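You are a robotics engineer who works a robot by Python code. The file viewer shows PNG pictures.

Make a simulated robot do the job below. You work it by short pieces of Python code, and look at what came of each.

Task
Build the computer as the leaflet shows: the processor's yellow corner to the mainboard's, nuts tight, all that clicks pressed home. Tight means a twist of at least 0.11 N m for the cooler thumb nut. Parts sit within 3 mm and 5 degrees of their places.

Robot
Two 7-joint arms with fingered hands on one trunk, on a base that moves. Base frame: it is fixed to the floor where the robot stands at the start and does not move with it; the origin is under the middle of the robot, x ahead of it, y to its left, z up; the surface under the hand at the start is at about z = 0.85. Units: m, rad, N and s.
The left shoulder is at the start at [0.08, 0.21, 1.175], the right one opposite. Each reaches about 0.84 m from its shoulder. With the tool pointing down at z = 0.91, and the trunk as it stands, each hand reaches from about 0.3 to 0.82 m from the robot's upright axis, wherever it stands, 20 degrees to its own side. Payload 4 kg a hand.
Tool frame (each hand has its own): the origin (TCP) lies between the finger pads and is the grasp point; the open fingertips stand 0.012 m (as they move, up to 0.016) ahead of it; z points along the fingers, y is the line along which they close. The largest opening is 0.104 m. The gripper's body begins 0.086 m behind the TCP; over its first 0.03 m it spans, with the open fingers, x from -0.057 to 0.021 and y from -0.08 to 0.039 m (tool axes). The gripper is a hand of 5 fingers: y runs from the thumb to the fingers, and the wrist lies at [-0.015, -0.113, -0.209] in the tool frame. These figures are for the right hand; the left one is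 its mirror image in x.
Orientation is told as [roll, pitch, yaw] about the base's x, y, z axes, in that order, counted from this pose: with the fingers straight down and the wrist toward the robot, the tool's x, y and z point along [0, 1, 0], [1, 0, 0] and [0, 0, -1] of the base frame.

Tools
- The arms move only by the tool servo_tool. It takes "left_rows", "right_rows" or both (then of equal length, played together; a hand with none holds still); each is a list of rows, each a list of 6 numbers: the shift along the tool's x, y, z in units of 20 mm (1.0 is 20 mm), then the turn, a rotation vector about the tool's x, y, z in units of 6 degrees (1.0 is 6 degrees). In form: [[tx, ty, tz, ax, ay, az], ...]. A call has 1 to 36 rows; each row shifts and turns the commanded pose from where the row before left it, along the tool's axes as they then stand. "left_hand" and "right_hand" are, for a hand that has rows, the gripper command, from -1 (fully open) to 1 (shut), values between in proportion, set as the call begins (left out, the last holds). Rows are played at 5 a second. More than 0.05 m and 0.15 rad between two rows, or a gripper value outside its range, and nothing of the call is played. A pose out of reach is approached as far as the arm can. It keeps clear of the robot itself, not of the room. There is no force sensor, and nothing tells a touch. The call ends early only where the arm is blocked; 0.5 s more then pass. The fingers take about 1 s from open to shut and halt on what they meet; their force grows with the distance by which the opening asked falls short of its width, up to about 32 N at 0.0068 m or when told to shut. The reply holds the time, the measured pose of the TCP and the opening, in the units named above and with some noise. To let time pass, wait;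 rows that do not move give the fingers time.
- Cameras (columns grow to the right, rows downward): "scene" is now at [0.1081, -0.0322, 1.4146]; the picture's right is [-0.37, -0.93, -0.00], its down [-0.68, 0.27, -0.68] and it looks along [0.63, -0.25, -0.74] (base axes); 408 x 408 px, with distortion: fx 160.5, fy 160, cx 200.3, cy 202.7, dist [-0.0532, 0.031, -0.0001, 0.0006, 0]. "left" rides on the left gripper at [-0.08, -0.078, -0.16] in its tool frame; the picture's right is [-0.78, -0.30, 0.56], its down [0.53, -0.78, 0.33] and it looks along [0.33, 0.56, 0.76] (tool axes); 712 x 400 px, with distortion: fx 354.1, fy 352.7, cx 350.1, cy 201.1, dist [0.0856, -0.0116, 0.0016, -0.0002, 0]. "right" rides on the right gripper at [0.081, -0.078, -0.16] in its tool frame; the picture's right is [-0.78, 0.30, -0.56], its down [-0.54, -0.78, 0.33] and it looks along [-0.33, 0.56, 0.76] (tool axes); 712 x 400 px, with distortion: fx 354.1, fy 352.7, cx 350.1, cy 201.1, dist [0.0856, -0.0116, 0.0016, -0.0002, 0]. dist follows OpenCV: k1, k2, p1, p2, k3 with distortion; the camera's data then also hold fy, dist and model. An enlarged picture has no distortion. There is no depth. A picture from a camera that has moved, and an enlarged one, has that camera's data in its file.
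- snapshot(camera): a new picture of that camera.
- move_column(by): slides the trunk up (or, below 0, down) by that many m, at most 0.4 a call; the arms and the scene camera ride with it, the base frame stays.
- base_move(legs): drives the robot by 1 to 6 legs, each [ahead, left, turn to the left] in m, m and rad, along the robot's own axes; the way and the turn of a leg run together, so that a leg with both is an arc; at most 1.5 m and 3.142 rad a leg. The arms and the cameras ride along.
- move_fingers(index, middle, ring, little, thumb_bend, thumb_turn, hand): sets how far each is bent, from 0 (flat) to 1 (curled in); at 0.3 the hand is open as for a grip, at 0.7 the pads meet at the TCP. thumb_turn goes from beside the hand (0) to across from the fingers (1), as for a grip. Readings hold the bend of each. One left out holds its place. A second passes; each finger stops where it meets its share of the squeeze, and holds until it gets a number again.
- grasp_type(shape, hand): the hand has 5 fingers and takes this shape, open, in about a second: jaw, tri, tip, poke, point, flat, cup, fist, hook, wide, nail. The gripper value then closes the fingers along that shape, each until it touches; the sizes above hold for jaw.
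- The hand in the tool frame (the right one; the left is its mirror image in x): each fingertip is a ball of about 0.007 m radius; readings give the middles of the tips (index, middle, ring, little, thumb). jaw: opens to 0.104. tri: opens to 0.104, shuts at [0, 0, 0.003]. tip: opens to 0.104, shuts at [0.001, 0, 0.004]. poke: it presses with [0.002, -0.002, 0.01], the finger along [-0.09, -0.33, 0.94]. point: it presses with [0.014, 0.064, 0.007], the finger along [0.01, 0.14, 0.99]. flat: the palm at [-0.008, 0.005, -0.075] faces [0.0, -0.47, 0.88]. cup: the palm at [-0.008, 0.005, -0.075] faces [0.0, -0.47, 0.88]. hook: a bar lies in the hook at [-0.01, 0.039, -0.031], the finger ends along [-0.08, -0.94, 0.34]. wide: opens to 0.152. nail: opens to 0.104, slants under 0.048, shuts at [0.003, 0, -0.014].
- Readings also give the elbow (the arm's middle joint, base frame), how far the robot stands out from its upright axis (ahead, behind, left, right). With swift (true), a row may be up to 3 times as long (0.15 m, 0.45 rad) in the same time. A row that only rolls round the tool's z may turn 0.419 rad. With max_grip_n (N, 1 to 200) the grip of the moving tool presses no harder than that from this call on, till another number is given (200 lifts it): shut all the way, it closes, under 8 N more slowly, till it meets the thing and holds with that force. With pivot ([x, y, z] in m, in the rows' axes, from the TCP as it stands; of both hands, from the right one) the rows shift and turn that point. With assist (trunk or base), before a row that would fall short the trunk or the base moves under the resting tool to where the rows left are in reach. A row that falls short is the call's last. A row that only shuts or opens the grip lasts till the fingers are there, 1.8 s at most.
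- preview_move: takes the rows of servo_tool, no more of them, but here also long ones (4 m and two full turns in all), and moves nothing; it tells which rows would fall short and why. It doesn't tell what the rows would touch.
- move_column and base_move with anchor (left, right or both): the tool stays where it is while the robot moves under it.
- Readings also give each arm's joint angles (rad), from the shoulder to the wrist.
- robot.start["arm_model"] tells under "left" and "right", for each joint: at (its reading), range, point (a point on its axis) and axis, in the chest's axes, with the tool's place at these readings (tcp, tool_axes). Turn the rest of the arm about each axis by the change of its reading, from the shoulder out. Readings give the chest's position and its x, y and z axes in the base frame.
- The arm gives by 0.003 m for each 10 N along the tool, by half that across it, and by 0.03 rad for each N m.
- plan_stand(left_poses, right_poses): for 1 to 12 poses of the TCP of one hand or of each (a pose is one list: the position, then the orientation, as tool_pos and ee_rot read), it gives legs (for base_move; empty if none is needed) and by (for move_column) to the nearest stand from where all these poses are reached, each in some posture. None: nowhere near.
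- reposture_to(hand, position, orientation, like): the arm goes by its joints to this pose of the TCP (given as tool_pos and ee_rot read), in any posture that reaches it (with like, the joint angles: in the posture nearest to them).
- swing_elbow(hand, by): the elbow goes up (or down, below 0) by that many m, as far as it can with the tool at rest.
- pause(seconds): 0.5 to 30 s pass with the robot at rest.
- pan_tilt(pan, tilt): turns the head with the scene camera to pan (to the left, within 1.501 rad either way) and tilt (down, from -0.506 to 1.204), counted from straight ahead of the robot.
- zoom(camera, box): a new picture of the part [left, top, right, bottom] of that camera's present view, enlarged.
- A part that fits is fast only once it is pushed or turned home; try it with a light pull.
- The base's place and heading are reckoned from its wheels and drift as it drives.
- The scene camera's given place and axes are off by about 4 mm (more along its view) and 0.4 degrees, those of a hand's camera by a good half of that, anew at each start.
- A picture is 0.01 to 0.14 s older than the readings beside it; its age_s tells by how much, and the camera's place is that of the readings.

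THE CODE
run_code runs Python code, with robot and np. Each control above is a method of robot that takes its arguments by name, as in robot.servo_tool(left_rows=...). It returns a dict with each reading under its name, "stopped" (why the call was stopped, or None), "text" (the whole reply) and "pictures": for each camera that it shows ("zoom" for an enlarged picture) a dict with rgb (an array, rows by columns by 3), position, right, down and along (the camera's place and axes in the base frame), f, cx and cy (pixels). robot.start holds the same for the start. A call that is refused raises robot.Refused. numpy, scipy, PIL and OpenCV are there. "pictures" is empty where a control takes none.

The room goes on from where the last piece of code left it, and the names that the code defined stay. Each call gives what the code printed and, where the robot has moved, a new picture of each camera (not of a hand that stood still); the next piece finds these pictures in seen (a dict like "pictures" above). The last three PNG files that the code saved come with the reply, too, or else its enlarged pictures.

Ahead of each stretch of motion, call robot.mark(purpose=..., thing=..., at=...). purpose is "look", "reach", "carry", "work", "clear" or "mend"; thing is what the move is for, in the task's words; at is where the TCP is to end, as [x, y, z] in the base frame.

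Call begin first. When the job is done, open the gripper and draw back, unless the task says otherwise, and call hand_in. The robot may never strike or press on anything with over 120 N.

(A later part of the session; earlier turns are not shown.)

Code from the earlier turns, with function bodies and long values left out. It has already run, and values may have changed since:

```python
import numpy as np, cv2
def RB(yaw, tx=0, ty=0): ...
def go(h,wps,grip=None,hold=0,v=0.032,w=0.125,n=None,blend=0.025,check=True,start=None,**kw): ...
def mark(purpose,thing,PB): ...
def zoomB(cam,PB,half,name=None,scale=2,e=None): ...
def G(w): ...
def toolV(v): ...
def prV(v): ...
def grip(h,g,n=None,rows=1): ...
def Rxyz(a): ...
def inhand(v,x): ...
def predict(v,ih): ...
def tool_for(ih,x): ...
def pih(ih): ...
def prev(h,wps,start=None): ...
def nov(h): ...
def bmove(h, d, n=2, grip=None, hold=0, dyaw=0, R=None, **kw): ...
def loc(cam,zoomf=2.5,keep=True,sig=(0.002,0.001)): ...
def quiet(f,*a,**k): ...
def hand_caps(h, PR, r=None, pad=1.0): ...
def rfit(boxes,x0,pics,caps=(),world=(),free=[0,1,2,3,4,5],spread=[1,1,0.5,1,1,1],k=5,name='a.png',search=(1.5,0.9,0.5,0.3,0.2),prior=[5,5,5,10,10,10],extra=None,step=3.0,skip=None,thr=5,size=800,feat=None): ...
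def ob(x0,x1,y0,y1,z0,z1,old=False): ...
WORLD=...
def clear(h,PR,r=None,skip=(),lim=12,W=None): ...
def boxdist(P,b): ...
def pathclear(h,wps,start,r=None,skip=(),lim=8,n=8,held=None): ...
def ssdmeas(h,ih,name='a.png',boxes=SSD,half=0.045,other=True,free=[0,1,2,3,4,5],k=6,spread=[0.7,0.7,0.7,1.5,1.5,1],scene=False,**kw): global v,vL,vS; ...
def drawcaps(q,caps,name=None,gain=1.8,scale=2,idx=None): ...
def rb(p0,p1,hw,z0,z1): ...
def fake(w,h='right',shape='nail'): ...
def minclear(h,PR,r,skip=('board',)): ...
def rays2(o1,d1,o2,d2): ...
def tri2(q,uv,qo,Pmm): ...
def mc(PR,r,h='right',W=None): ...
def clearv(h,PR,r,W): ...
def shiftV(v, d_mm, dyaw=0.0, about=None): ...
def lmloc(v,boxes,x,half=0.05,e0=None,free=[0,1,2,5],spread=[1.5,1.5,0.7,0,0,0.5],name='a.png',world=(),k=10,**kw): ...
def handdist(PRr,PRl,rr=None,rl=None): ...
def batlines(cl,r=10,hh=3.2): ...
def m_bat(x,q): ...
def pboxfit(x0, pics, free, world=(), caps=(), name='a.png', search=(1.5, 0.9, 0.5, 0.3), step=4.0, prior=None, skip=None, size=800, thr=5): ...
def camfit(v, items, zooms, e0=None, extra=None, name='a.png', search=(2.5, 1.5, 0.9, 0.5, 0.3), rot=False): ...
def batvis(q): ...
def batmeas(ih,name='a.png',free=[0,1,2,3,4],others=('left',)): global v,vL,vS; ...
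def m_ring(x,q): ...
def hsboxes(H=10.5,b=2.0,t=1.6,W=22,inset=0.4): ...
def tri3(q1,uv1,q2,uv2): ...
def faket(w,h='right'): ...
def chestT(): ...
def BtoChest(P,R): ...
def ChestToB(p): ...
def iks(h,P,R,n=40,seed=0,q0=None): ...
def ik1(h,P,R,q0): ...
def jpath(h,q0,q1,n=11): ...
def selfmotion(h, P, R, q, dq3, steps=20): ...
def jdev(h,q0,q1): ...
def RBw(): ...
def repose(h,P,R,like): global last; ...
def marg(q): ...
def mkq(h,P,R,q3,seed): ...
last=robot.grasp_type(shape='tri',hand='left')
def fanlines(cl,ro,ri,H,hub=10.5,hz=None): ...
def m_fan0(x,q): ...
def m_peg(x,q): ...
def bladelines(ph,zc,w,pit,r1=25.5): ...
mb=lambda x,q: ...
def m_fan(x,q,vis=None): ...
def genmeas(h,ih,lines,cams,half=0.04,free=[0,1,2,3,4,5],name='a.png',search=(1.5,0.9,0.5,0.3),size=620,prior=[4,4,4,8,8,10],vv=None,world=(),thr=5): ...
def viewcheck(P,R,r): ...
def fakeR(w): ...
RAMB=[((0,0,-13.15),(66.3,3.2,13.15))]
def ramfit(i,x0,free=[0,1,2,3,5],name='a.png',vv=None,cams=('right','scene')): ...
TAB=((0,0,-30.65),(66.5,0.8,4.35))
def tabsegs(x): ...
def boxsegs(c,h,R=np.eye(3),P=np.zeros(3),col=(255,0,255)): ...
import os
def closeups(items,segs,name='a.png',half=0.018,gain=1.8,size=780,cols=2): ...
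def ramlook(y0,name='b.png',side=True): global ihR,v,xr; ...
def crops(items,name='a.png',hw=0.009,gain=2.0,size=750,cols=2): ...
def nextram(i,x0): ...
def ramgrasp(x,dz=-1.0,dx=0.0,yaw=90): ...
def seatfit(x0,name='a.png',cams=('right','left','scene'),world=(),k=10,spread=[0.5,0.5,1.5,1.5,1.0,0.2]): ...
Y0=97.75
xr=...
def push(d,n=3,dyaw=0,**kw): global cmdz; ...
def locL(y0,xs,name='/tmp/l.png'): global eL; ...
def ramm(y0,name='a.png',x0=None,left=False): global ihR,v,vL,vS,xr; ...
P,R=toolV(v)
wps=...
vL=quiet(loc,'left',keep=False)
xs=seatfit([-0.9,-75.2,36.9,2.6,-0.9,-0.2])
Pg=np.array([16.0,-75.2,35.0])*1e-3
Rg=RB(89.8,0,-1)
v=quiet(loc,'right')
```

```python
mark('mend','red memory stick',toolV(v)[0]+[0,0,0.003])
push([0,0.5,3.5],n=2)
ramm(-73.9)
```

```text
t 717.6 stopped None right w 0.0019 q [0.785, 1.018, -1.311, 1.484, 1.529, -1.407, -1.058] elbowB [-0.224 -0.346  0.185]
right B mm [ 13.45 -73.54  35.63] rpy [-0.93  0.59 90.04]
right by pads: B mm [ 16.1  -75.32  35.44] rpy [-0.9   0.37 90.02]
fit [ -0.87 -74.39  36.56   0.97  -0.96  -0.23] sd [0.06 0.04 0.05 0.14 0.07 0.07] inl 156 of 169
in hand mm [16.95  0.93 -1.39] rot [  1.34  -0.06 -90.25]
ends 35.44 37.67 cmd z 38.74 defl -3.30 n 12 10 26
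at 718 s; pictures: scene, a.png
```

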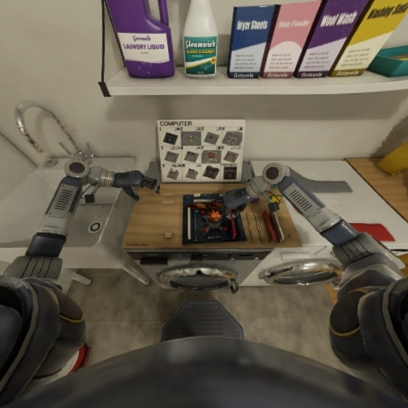

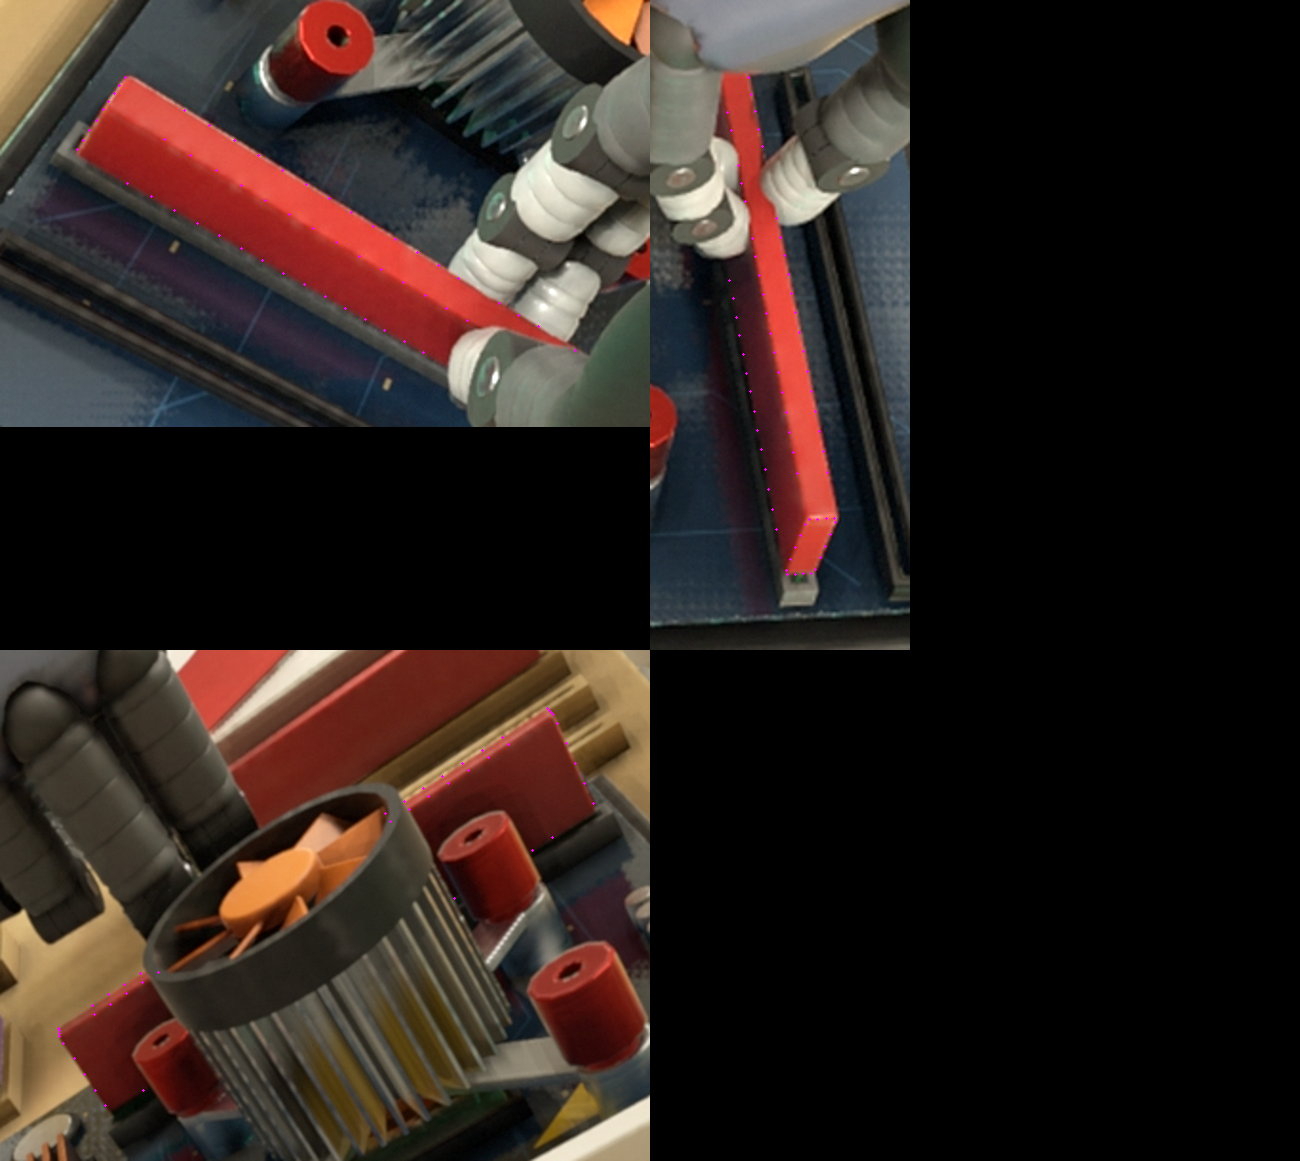

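```python
mark('mend','red memory stick',toolV(v)[0]+[0,0,-0.003])
push([0.3,-0.4,-20.5],n=5)
ramm(-73.9,x0=[-0.4,-73.7,35.5,0,0,-0.2])
```

```text
t 718.8 stopped None right w 0.0023 q [0.78, 1.002, -1.309, 1.466, 1.522, -1.395, -1.08] elbowB [-0.226 -0.343  0.183]
right B mm [ 14.88 -70.53  32.1 ] rpy [-1.38 -0.01 90.01]
right by pads: B mm [ 16.6  -73.64  32.13] rpy [-1.45 -0.01 90.02]
fit [ -0.33 -72.34  35.44  -2.91   0.26  -0.3 ] sd [0.05 0.05 0.05 0.15 0.07 0.07] inl 163 of 177
in hand mm [16.85  1.31 -3.73] rot [ -2.93   1.71 -90.33]
ends 35.74 35.14 cmd z 18.24 defl 13.90 n 14 10 26
at 719 s; pictures: scene, right, a.png
```

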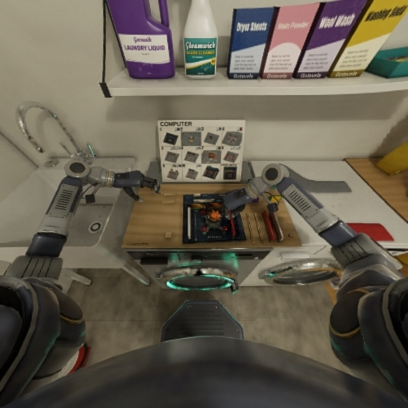

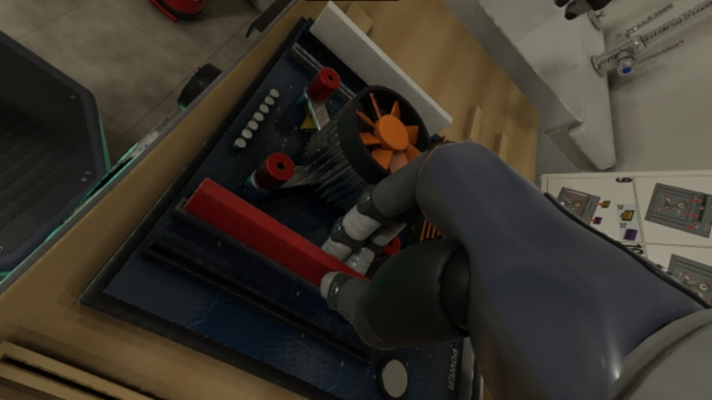

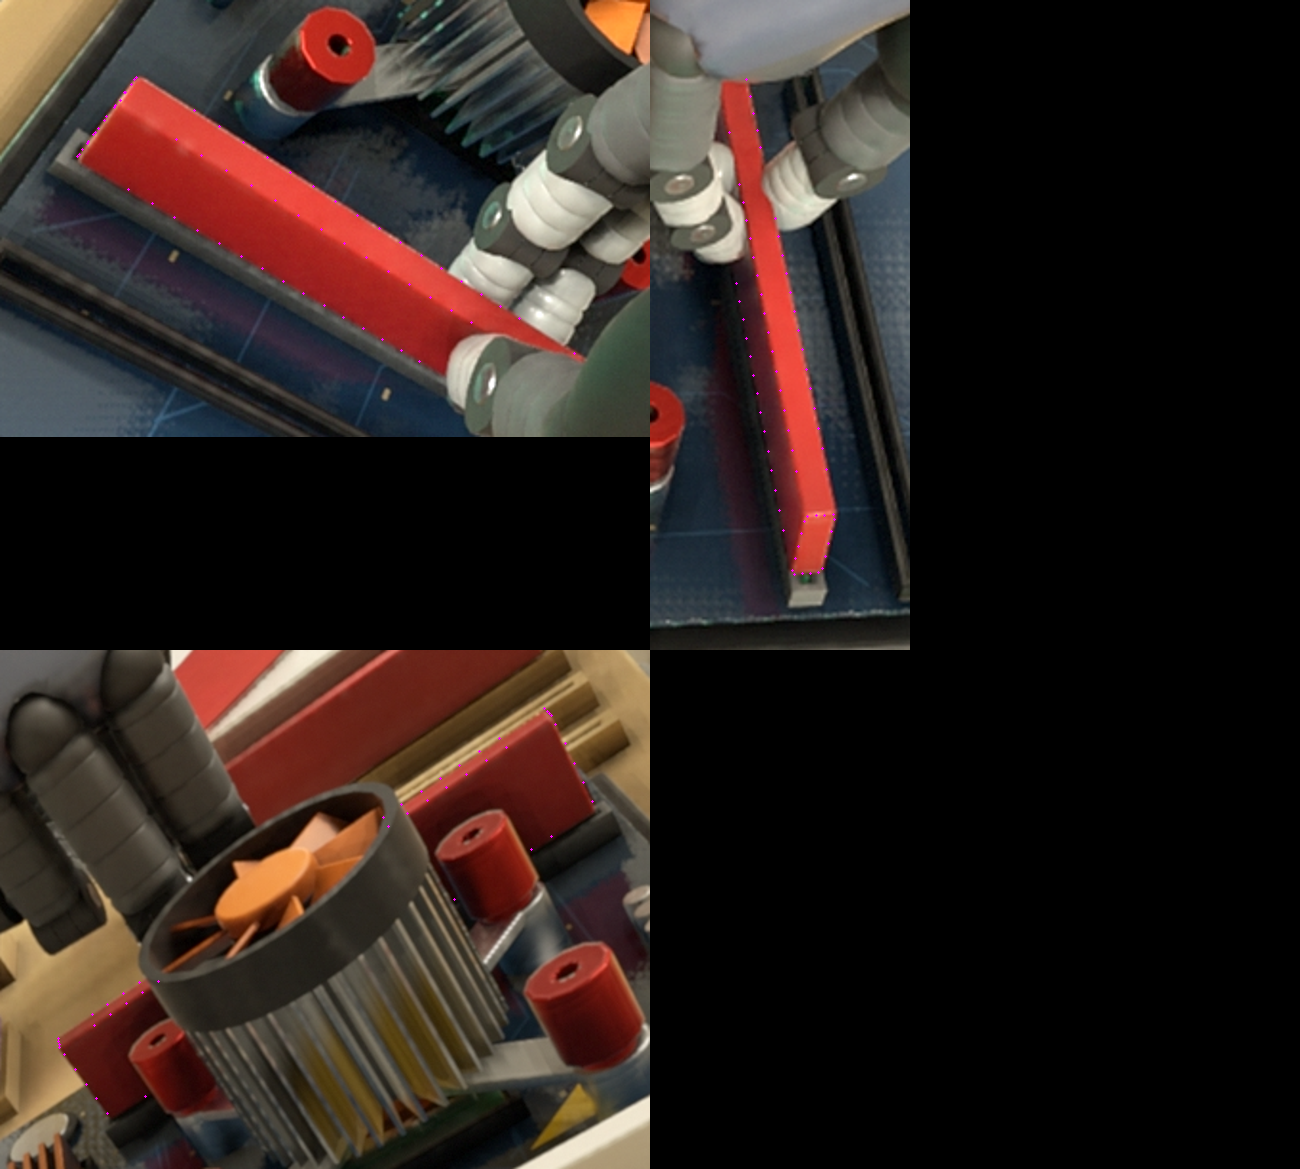

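```python
mark('work','red memory stick',toolV(v)[0]+[0,0,0.002])
push([0,-0.4,18.0],n=4)
ramm(-73.9,x0=[-0.4,-73.7,35.5,0,0,-0.2])
```

```text
t 719.8 stopped None right w 0.0017 q [0.78, 1.009, -1.302, 1.478, 1.522, -1.414, -1.061] elbowB [-0.226 -0.343  0.185]
right B mm [ 14.81 -73.08  33.64] rpy [-0.9   0.47 90.12]
right by pads: B mm [ 16.74 -74.82  33.87] rpy [-0.79  0.4  90.14]
fit [ -0.37 -73.63  35.43  -0.46   0.19  -0.29] sd [0.05 0.05 0.05 0.14 0.07 0.07] inl 163 of 175
in hand mm [17.08  1.22 -1.81] rot [ -0.07   0.98 -90.43]
ends 35.65 35.22 cmd z 36.24 defl -2.37 n 13 10 25
at 720 s; pictures: scene, a.png
```

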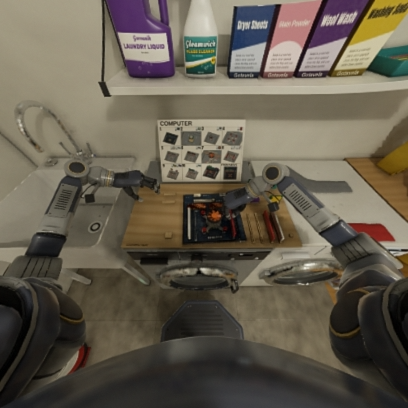

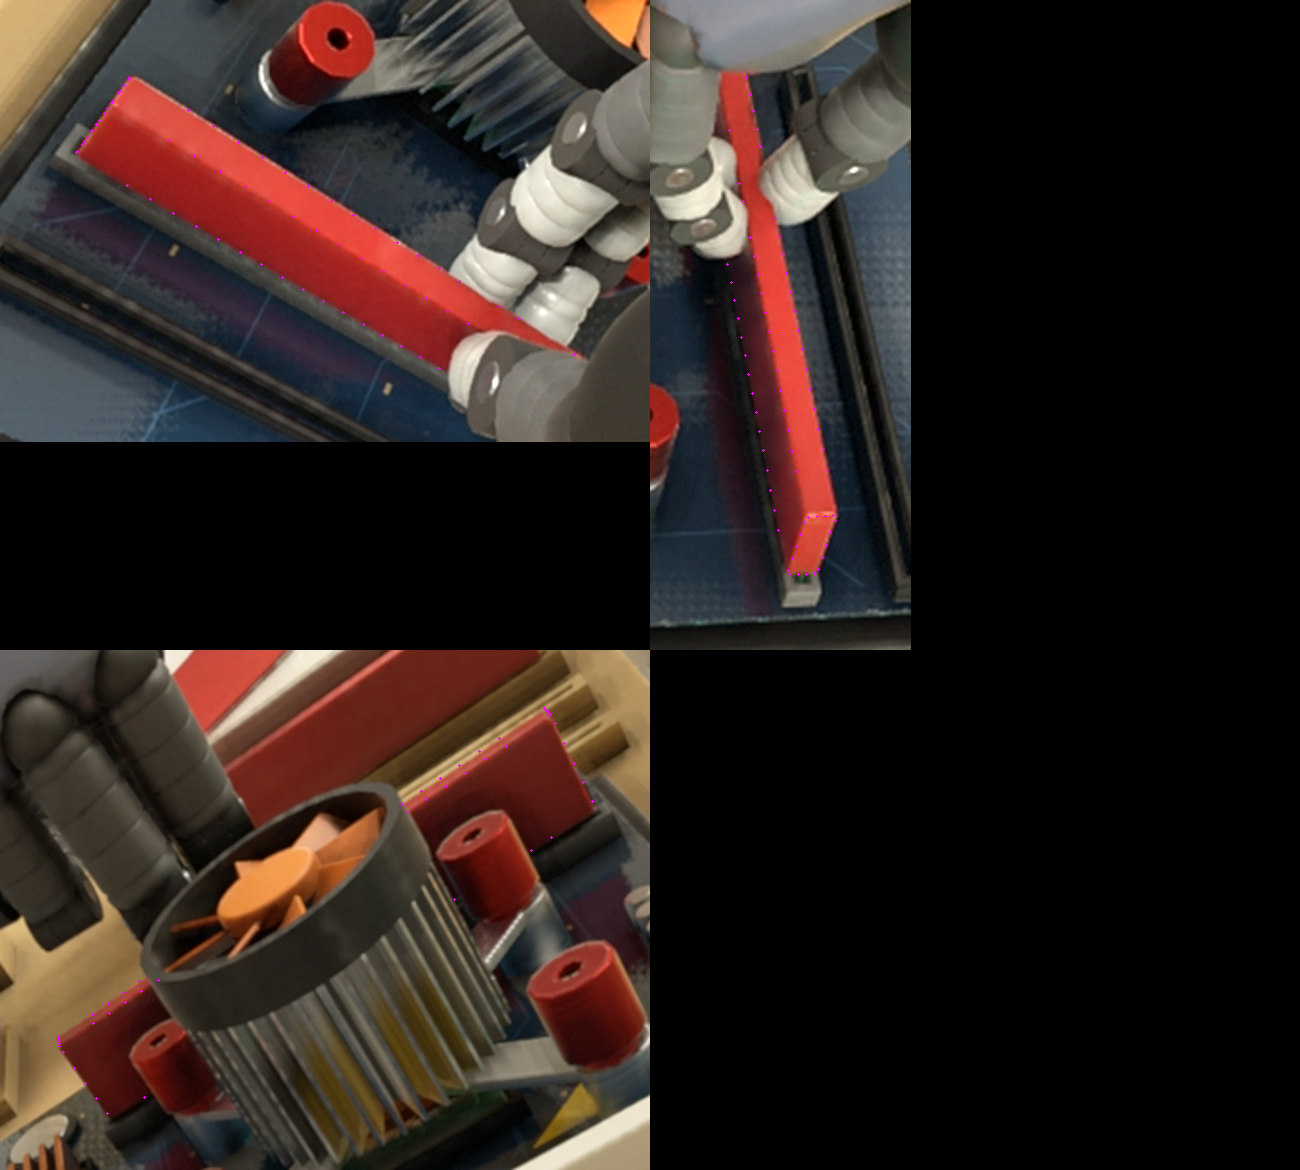

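```python
mark('clear','red memory stick',toolV(v)[0]+[0,0,0.02])
push([0,0.2,-1.8],n=1,grip=G(0.0135),hold=3)
print(last['right_fingertips'])
ramm(-73.9,x0=xr)
WORLD['seat-74']=[np.array([-0.4,-73.7,21.4]),np.array([66.4,3.2,14.1]),0.0]
x4=ramfit(4,[-22.8,-263.9,20,0,0,-2.9],name='b.png',cams=('scene',),free=[0,1,5])
```

```text
t 721.8 stopped None right w 0.0149 q [0.782, 1.007, -1.3, 1.48, 1.517, -1.41, -1.061] elbowB [-0.226 -0.343  0.185]
right B mm [ 16.11 -72.55  35.86] rpy [-1.2   0.41 89.85]
[[0.0078, 0.0142, 0.0038], [-0.0091, 0.0142, 0.0037], [-0.0256, -0.007, -0.0548], [-0.0369, -0.0064, -0.0633], [-0.0014, -0.0149, 0.0032]]
right by pads: B mm [ 17.99 -75.16  35.15] rpy [-1.14  0.39 89.88]
fit [ -0.42 -74.07  35.5    0.35   0.13  -0.26] sd [0.05 0.04 0.05 0.14 0.07 0.06] inl 167 of 189
in hand mm [18.4   1.05 -0.73] rot [  0.73   1.28 -90.15]
ends 35.66 35.35 cmd z 34.44 defl 0.71 n 9 8 27
fit [ -22.72 -263.81   20.      0.      0.     -2.85] sd [0.12 0.04 0.06] inl 94 of 99
at 722 s; pictures: scene, right, a.png, b.png
```

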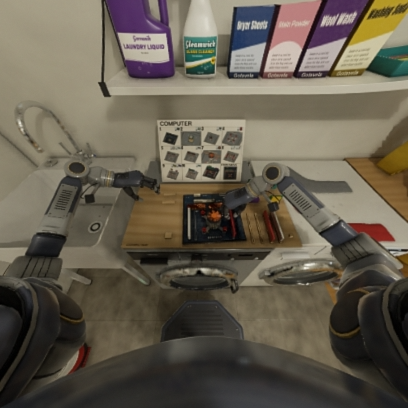

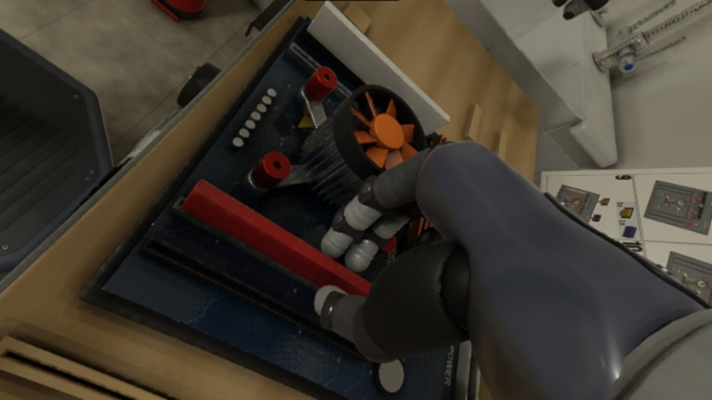

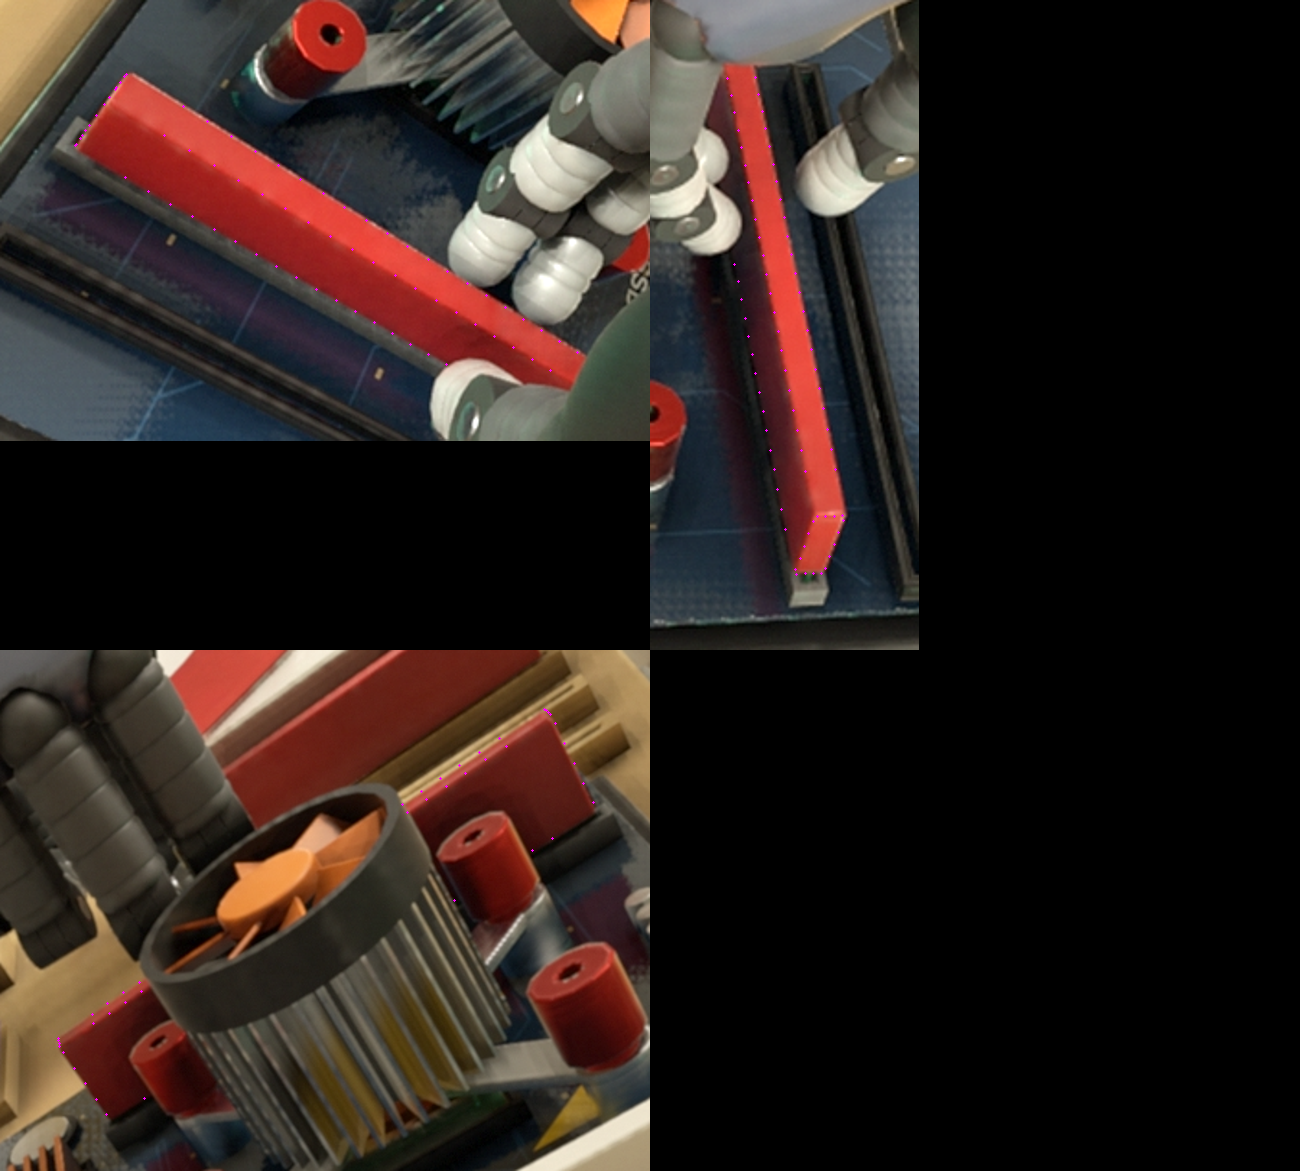

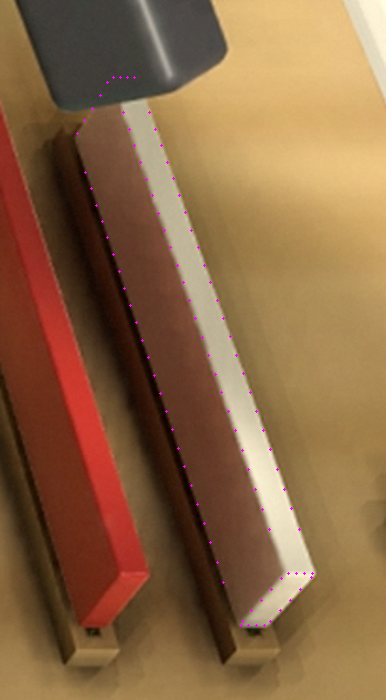

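```python
def ramgrasp(x,dz=-1.2,dx=0.0,yaw=90):
    Rg=RB(yaw+x[5],0,-1); return np.array(x[:3])*1e-3+Rg@np.array([0,-0.3e-3,0])+Rxyz([0,0,x[5]])@np.array([dx*1e-3,0,dz*1e-3]),Rg
P,R=toolV(v); Pg,Rg=ramgrasp(x4); Pc=Pg+np.array([1.5,0.8,-0.5])*1e-3
wps=[(P+[0,0,0.020],R),(np.array([8,-125,62])*1e-3,Rg),(Pc+[0,0.004,0.032],Rg),(Pc,Rg)]
pathclear('right',wps,toolV(v),r=faket(0.016),skip=('ram4',)); print(prev('right',wps,toolV(v)))
mark('reach','white memory stick',Pg)
go('right',wps,start=toolV(v),blend=0.012)
v=quiet(loc,'right'); prV(v); print(v['n']); vS=quiet(loc,'scene',keep=False)
x4=ramfit(4,x4,name='a.png')
print((ramgrasp(x4)[0]-toolV(v)[0])*1e3)
```

```text
(1.8, 'cooler:mid_prox', [18.0, -75.0, 35.0])
    (6.2, 'nut1-1:mid_tip', [18.0, -75.0, 35.0])
    (3.5, 'seat-74:mid_tip', [18.0, -75.0, 35.0])
    (3.5, 'ram3:idx_mid', [-21.0, -263.0, 18.0])
every row is in reach
t 724.9 stopped None right w 0.0144 q [1.197, 1.007, -1.29, 1.354, 1.604, -1.627, -1.482] elbowB [-0.317 -0.388  0.183]
right B mm [ -24.37 -262.98   16.8 ] rpy [-0.8  -0.13 87.03]
right by pads: B mm [ -24.37 -262.98   16.8 ] rpy [-0.8  -0.13 87.03]
0
fit [ -23.47 -263.43   20.62    0.22    0.     -2.97] sd [0.07 0.05 0.06 0.13 0.08] inl 104 of 116
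[ 0.881  -0.7534  2.6216]
at 725 s; pictures: scene, right, a.png
```

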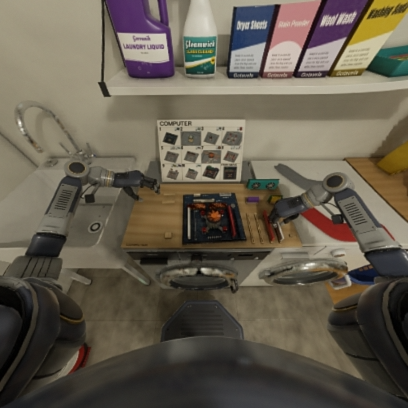

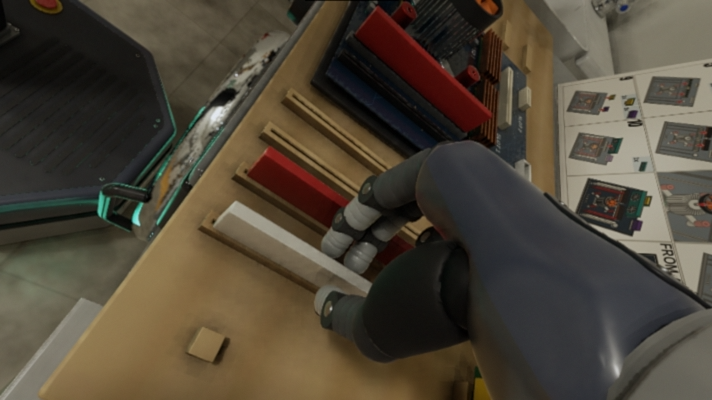

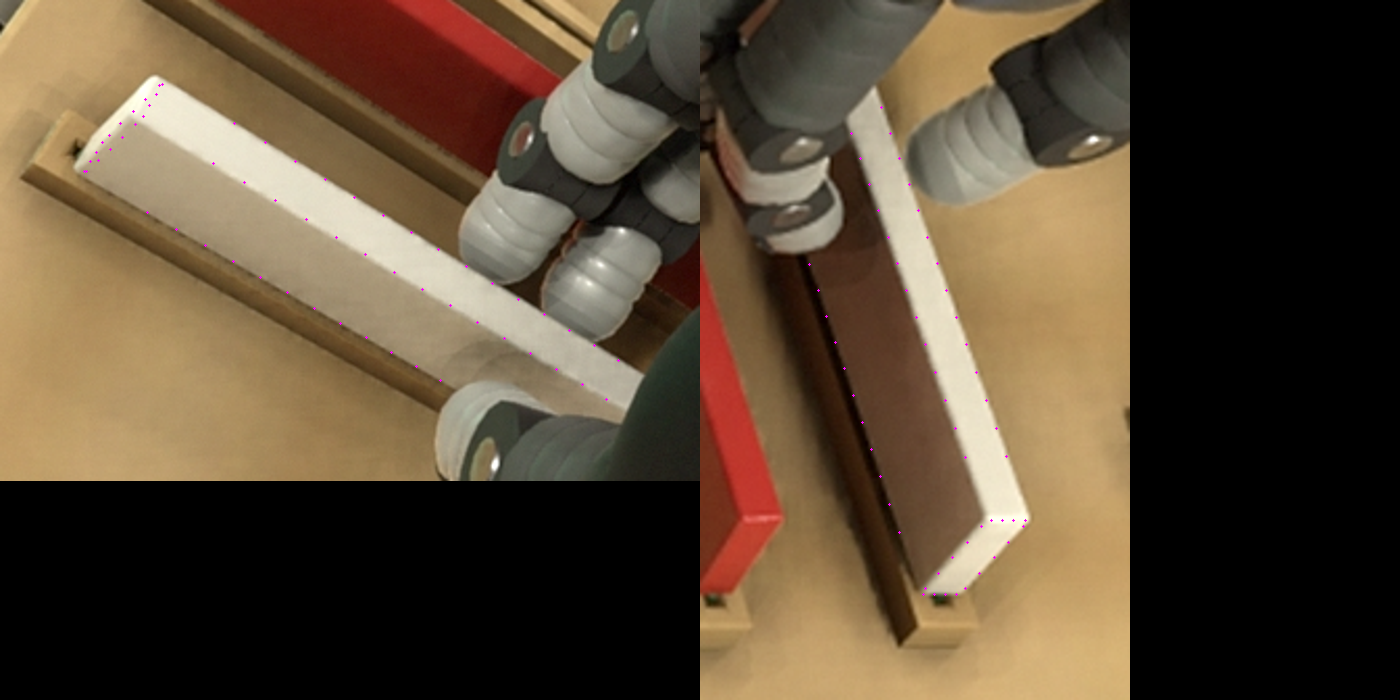

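```python
x4=np.array([-22.72,-263.81,20.0,0,0,-2.85])
v=lmloc(v,RAMB,x4,half=0.07,step=4,k=14,spread=[2,1.5,1.5,0,0,0.3])
print((ramgrasp(x4)[0]-toolV(v)[0])*1e3)
```

```text
fit [ -25.23 -263.33   20.83    0.      0.     -2.85] sd [0.1  0.36 0.77 0.1 ] inl 61 of 63
right by pads: B mm [ -21.86 -263.45   15.97] rpy [-0.8  -0.13 87.02]
[-0.8778 -0.6554  2.8336]
at 725 s; pictures: a.png
```

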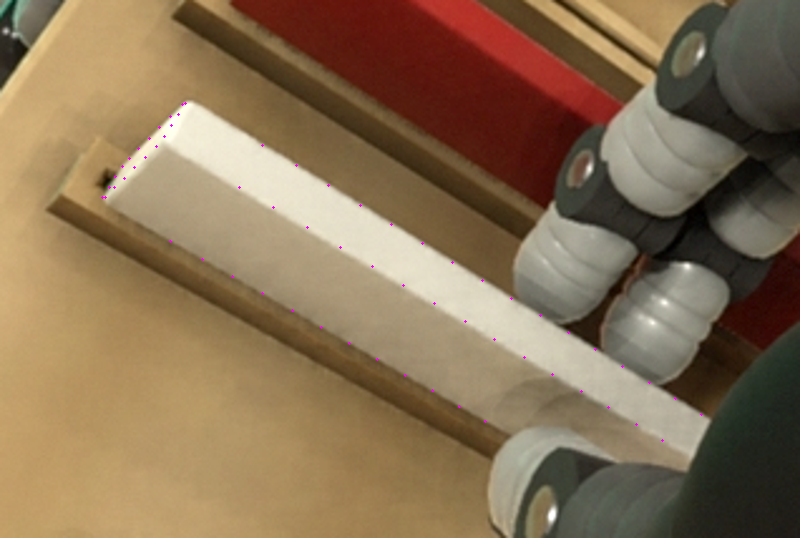

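```python
mark('reach','white memory stick',ramgrasp(x4)[0])
bmove('right',[-0.8,-0.7,2.6],n=1,grip=G(0.0135))
grip('right',1,30,rows=1)
v=nov('right'); v=lmloc(v,RAMB,x4,half=0.07,step=4,k=14,spread=[2,1.5,1.5,0,0,0.3]); vS=quiet(loc,'scene',keep=False)
x4b=ramfit(4,x4,name='b.png',cams=('scene',),free=[0,1,3,5])
```

```text
t 725.5 stopped None right w 0.0145 q [1.196, 1.012, -1.286, 1.36, 1.607, -1.632, -1.475] elbowB [-0.318 -0.39   0.183]
right B mm [ -24.42 -262.67   20.2 ] rpy [-0.75 -0.04 86.97]
t 726.4 stopped None right w 0.0032 q [1.196, 1.012, -1.286, 1.36, 1.607, -1.63, -1.475] elbowB [-0.318 -0.39   0.183]
right B mm [ -24.22 -262.51   20.4 ] rpy [-0.78 -0.01 86.97]
   tips [0.009, 0.0086, 0.0045] [-0.0088, 0.0077, 0.0042] [-0.0008, -0.0105, 0.0031]
fit [ -23.81 -259.38    9.1     0.      0.     -2.99] sd [0.12 0.36 0.86 0.13] inl 41 of 56
right by pads: B mm [ -23.12 -266.95   31.29] rpy [-0.78 -0.01 87.11]
fit [ -23.23 -265.33   20.      3.32    0.     -2.97] sd [0.09 0.1  0.24 0.12] inl 56 of 58
at 726 s; pictures: scene, right, a.png, b.png
```

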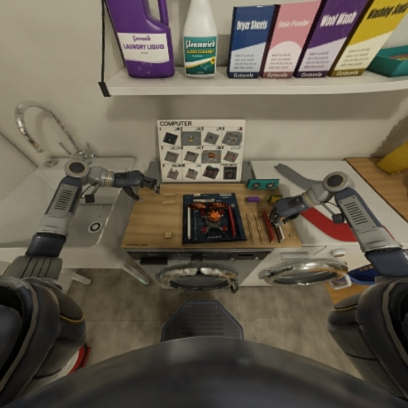

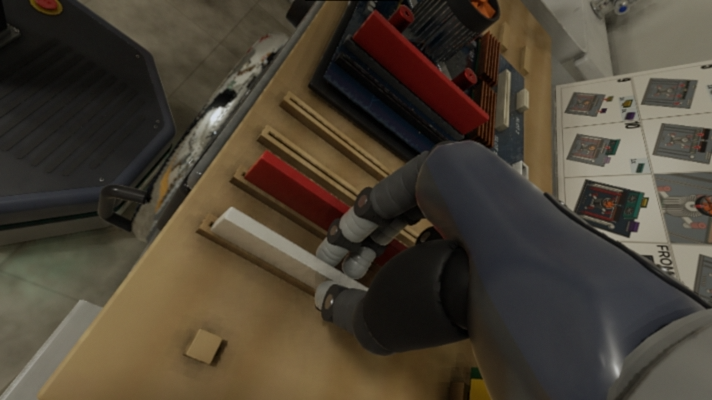

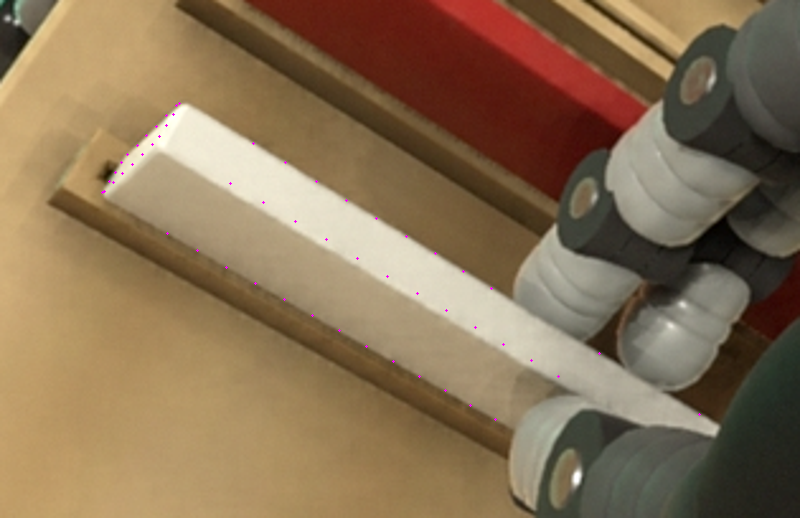

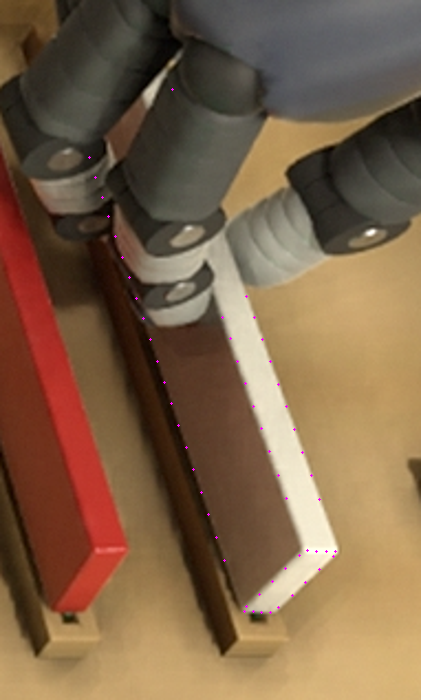

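```python
v=nov('right'); shiftV(v,np.array([2.2,-0.9,-0.6])); prV(v)
WORLD.pop('ram4',None); Y0=-97.9
ihR=(np.array([0.0005,-0.0013,-0.0012]),RB(0).T@Rxyz([-3.0,0.5,-88.5]))
print(np.round(predict(v,ihR),2))
P,R=toolV(v)
wps=[(P+[0,0,0.030],R),tool_for(ihR,[-18,-240,66,0,0,-2.5]),tool_for(ihR,[-10,-190,66,0,0,-1.5]),tool_for(ihR,[-1,Y0-10,56,0,0,0]),tool_for(ihR,[0,Y0,47.0,0,0,0])]
pathclear('right',wps,toolV(v),held=(ihR,RAMB+[TAB]))
```

```text
right by pads: B mm [ -22.02 -263.41   19.8 ] rpy [-0.78 -0.01 86.97]
[ -22.6  -264.68   20.99   -3.01   -0.28   -1.53]
    (7.7, 'ram3:idx_mid', [-22.0, -263.0, 20.0])
    (np.float64(-3.1), 'held:ramh4', [-22.0, -263.0, 20.0])
    (np.float64(4.9), 'held:rs-98', [1.0, -97.0, 46.0])
    (5.0, 'seat-74:idx_tip', [1.0, -97.0, 46.0])
at 726 s; pictures: none, as the robot has not moved
```

```python
mark('carry','white memory stick',wps[-1][0])
go('right',wps,start=toolV(v),blend=0.012)
print(last['right_fingertips'])
cmdz=wps[-1][0][2]*1e3
v=quiet(loc,'right'); vS=quiet(loc,'scene',keep=False); vL=quiet(loc,'left',keep=False); prV(v)
x0=predict(v,ihR)
pics=[zoomB(c,x0[:3]*1e-3-[0,0,0.012],0.075,None,2,e=vv['e']) for c,vv in (('right',v),('scene',vS),('left',vL))]
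caps=hand_caps('right',toolV(v)); wl=[(b[0],b[1]*([0.85,0.85,1] if len(b)>3 else 1)) for k_,b in WORLD.items() if k_!='board']
xr=rfit(RAMB,x0,pics,caps,wl,spread=[1,1,1,2.5,1.2,1.5],k=20,name='a.png',step=5,size=650); ihR=inhand(v,xr); pih(ihR)
```

```text
t 729.3 stopped None right w 0.002 q [0.902, 0.977, -1.292, 1.536, 1.573, -1.443, -1.093] elbowB [-0.253 -0.357  0.176]
right B mm [ -0.06 -95.33  46.12] rpy [-0.62 -3.25 88.37]
[[0.0103, 0.0066, 0.0042], [-0.0088, 0.0077, 0.0042], [-0.0255, -0.0045, -0.0647], [-0.0368, -0.0057, -0.0706], [-0.0004, -0.0076, 0.0023]]
right by pads: B mm [  1.17 -96.51  45.37] rpy [-0.52 -3.3  88.35]
fit [  1.75 -96.95  45.22   0.07   0.46   0.65] sd [0.05 0.07 0.06 0.19 0.07 0.09] inl 141 of 149
in hand mm [-0.6  -0.43  0.12] rot [ -3.21   1.11 -87.72]
at 729 s; pictures: scene, right, a.png
```

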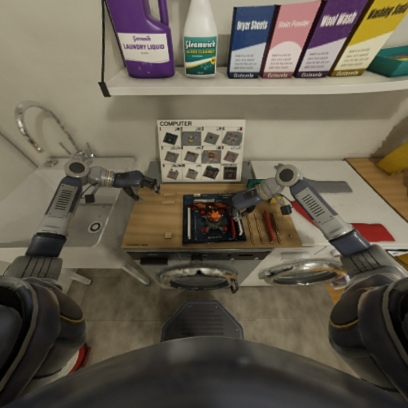

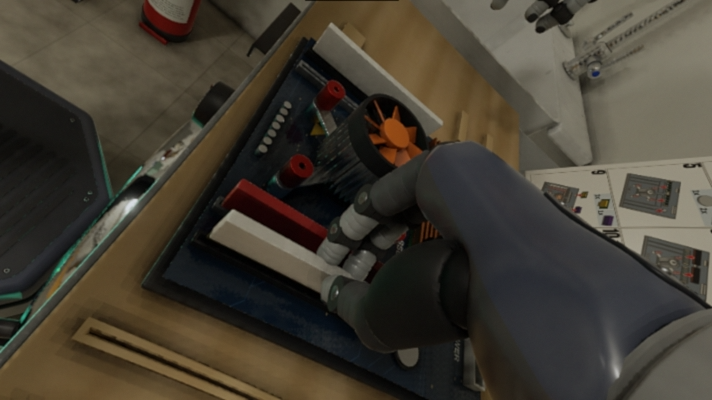

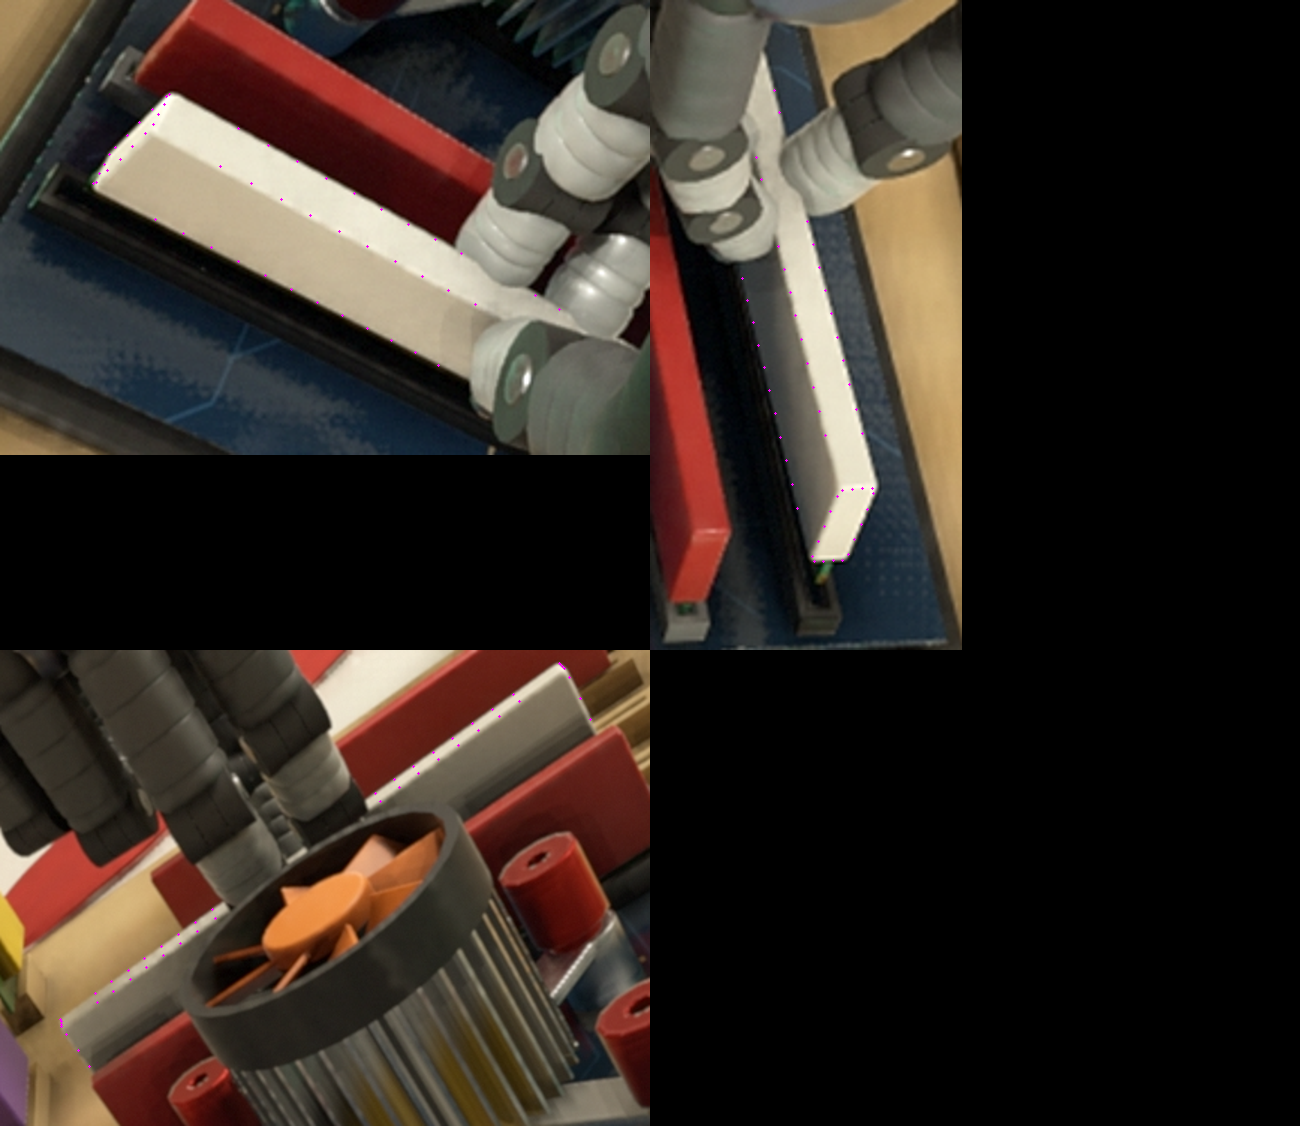

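```python
sl=pboxfit([0,Y0,7,0,139.2,7.45,7],pics[:2],free=[0,1,2,3],caps=caps,world=[(xr[:3]-[0,0,17.7],np.array([66.5,3.6,17.7]),xr[5]),WORLD['seat-74']],name='b.png')
closeups((('scene',vS,(-62,Y0,12)),('right',v,(-60,Y0,12))),tabsegs(xr)+boxsegs((0,Y0,7),(66.8,1.9,0),col=(0,255,255)),name='a.png',gain=3.0); os.remove('/tmp/t.png')
```

```text
fit [ -0.03 -97.81   7.83   0.05 139.2    7.45   7.  ] sd [0.06 0.14 0.27 0.11] n 60 inl 57
at 729 s; pictures: b.png, a.png
```

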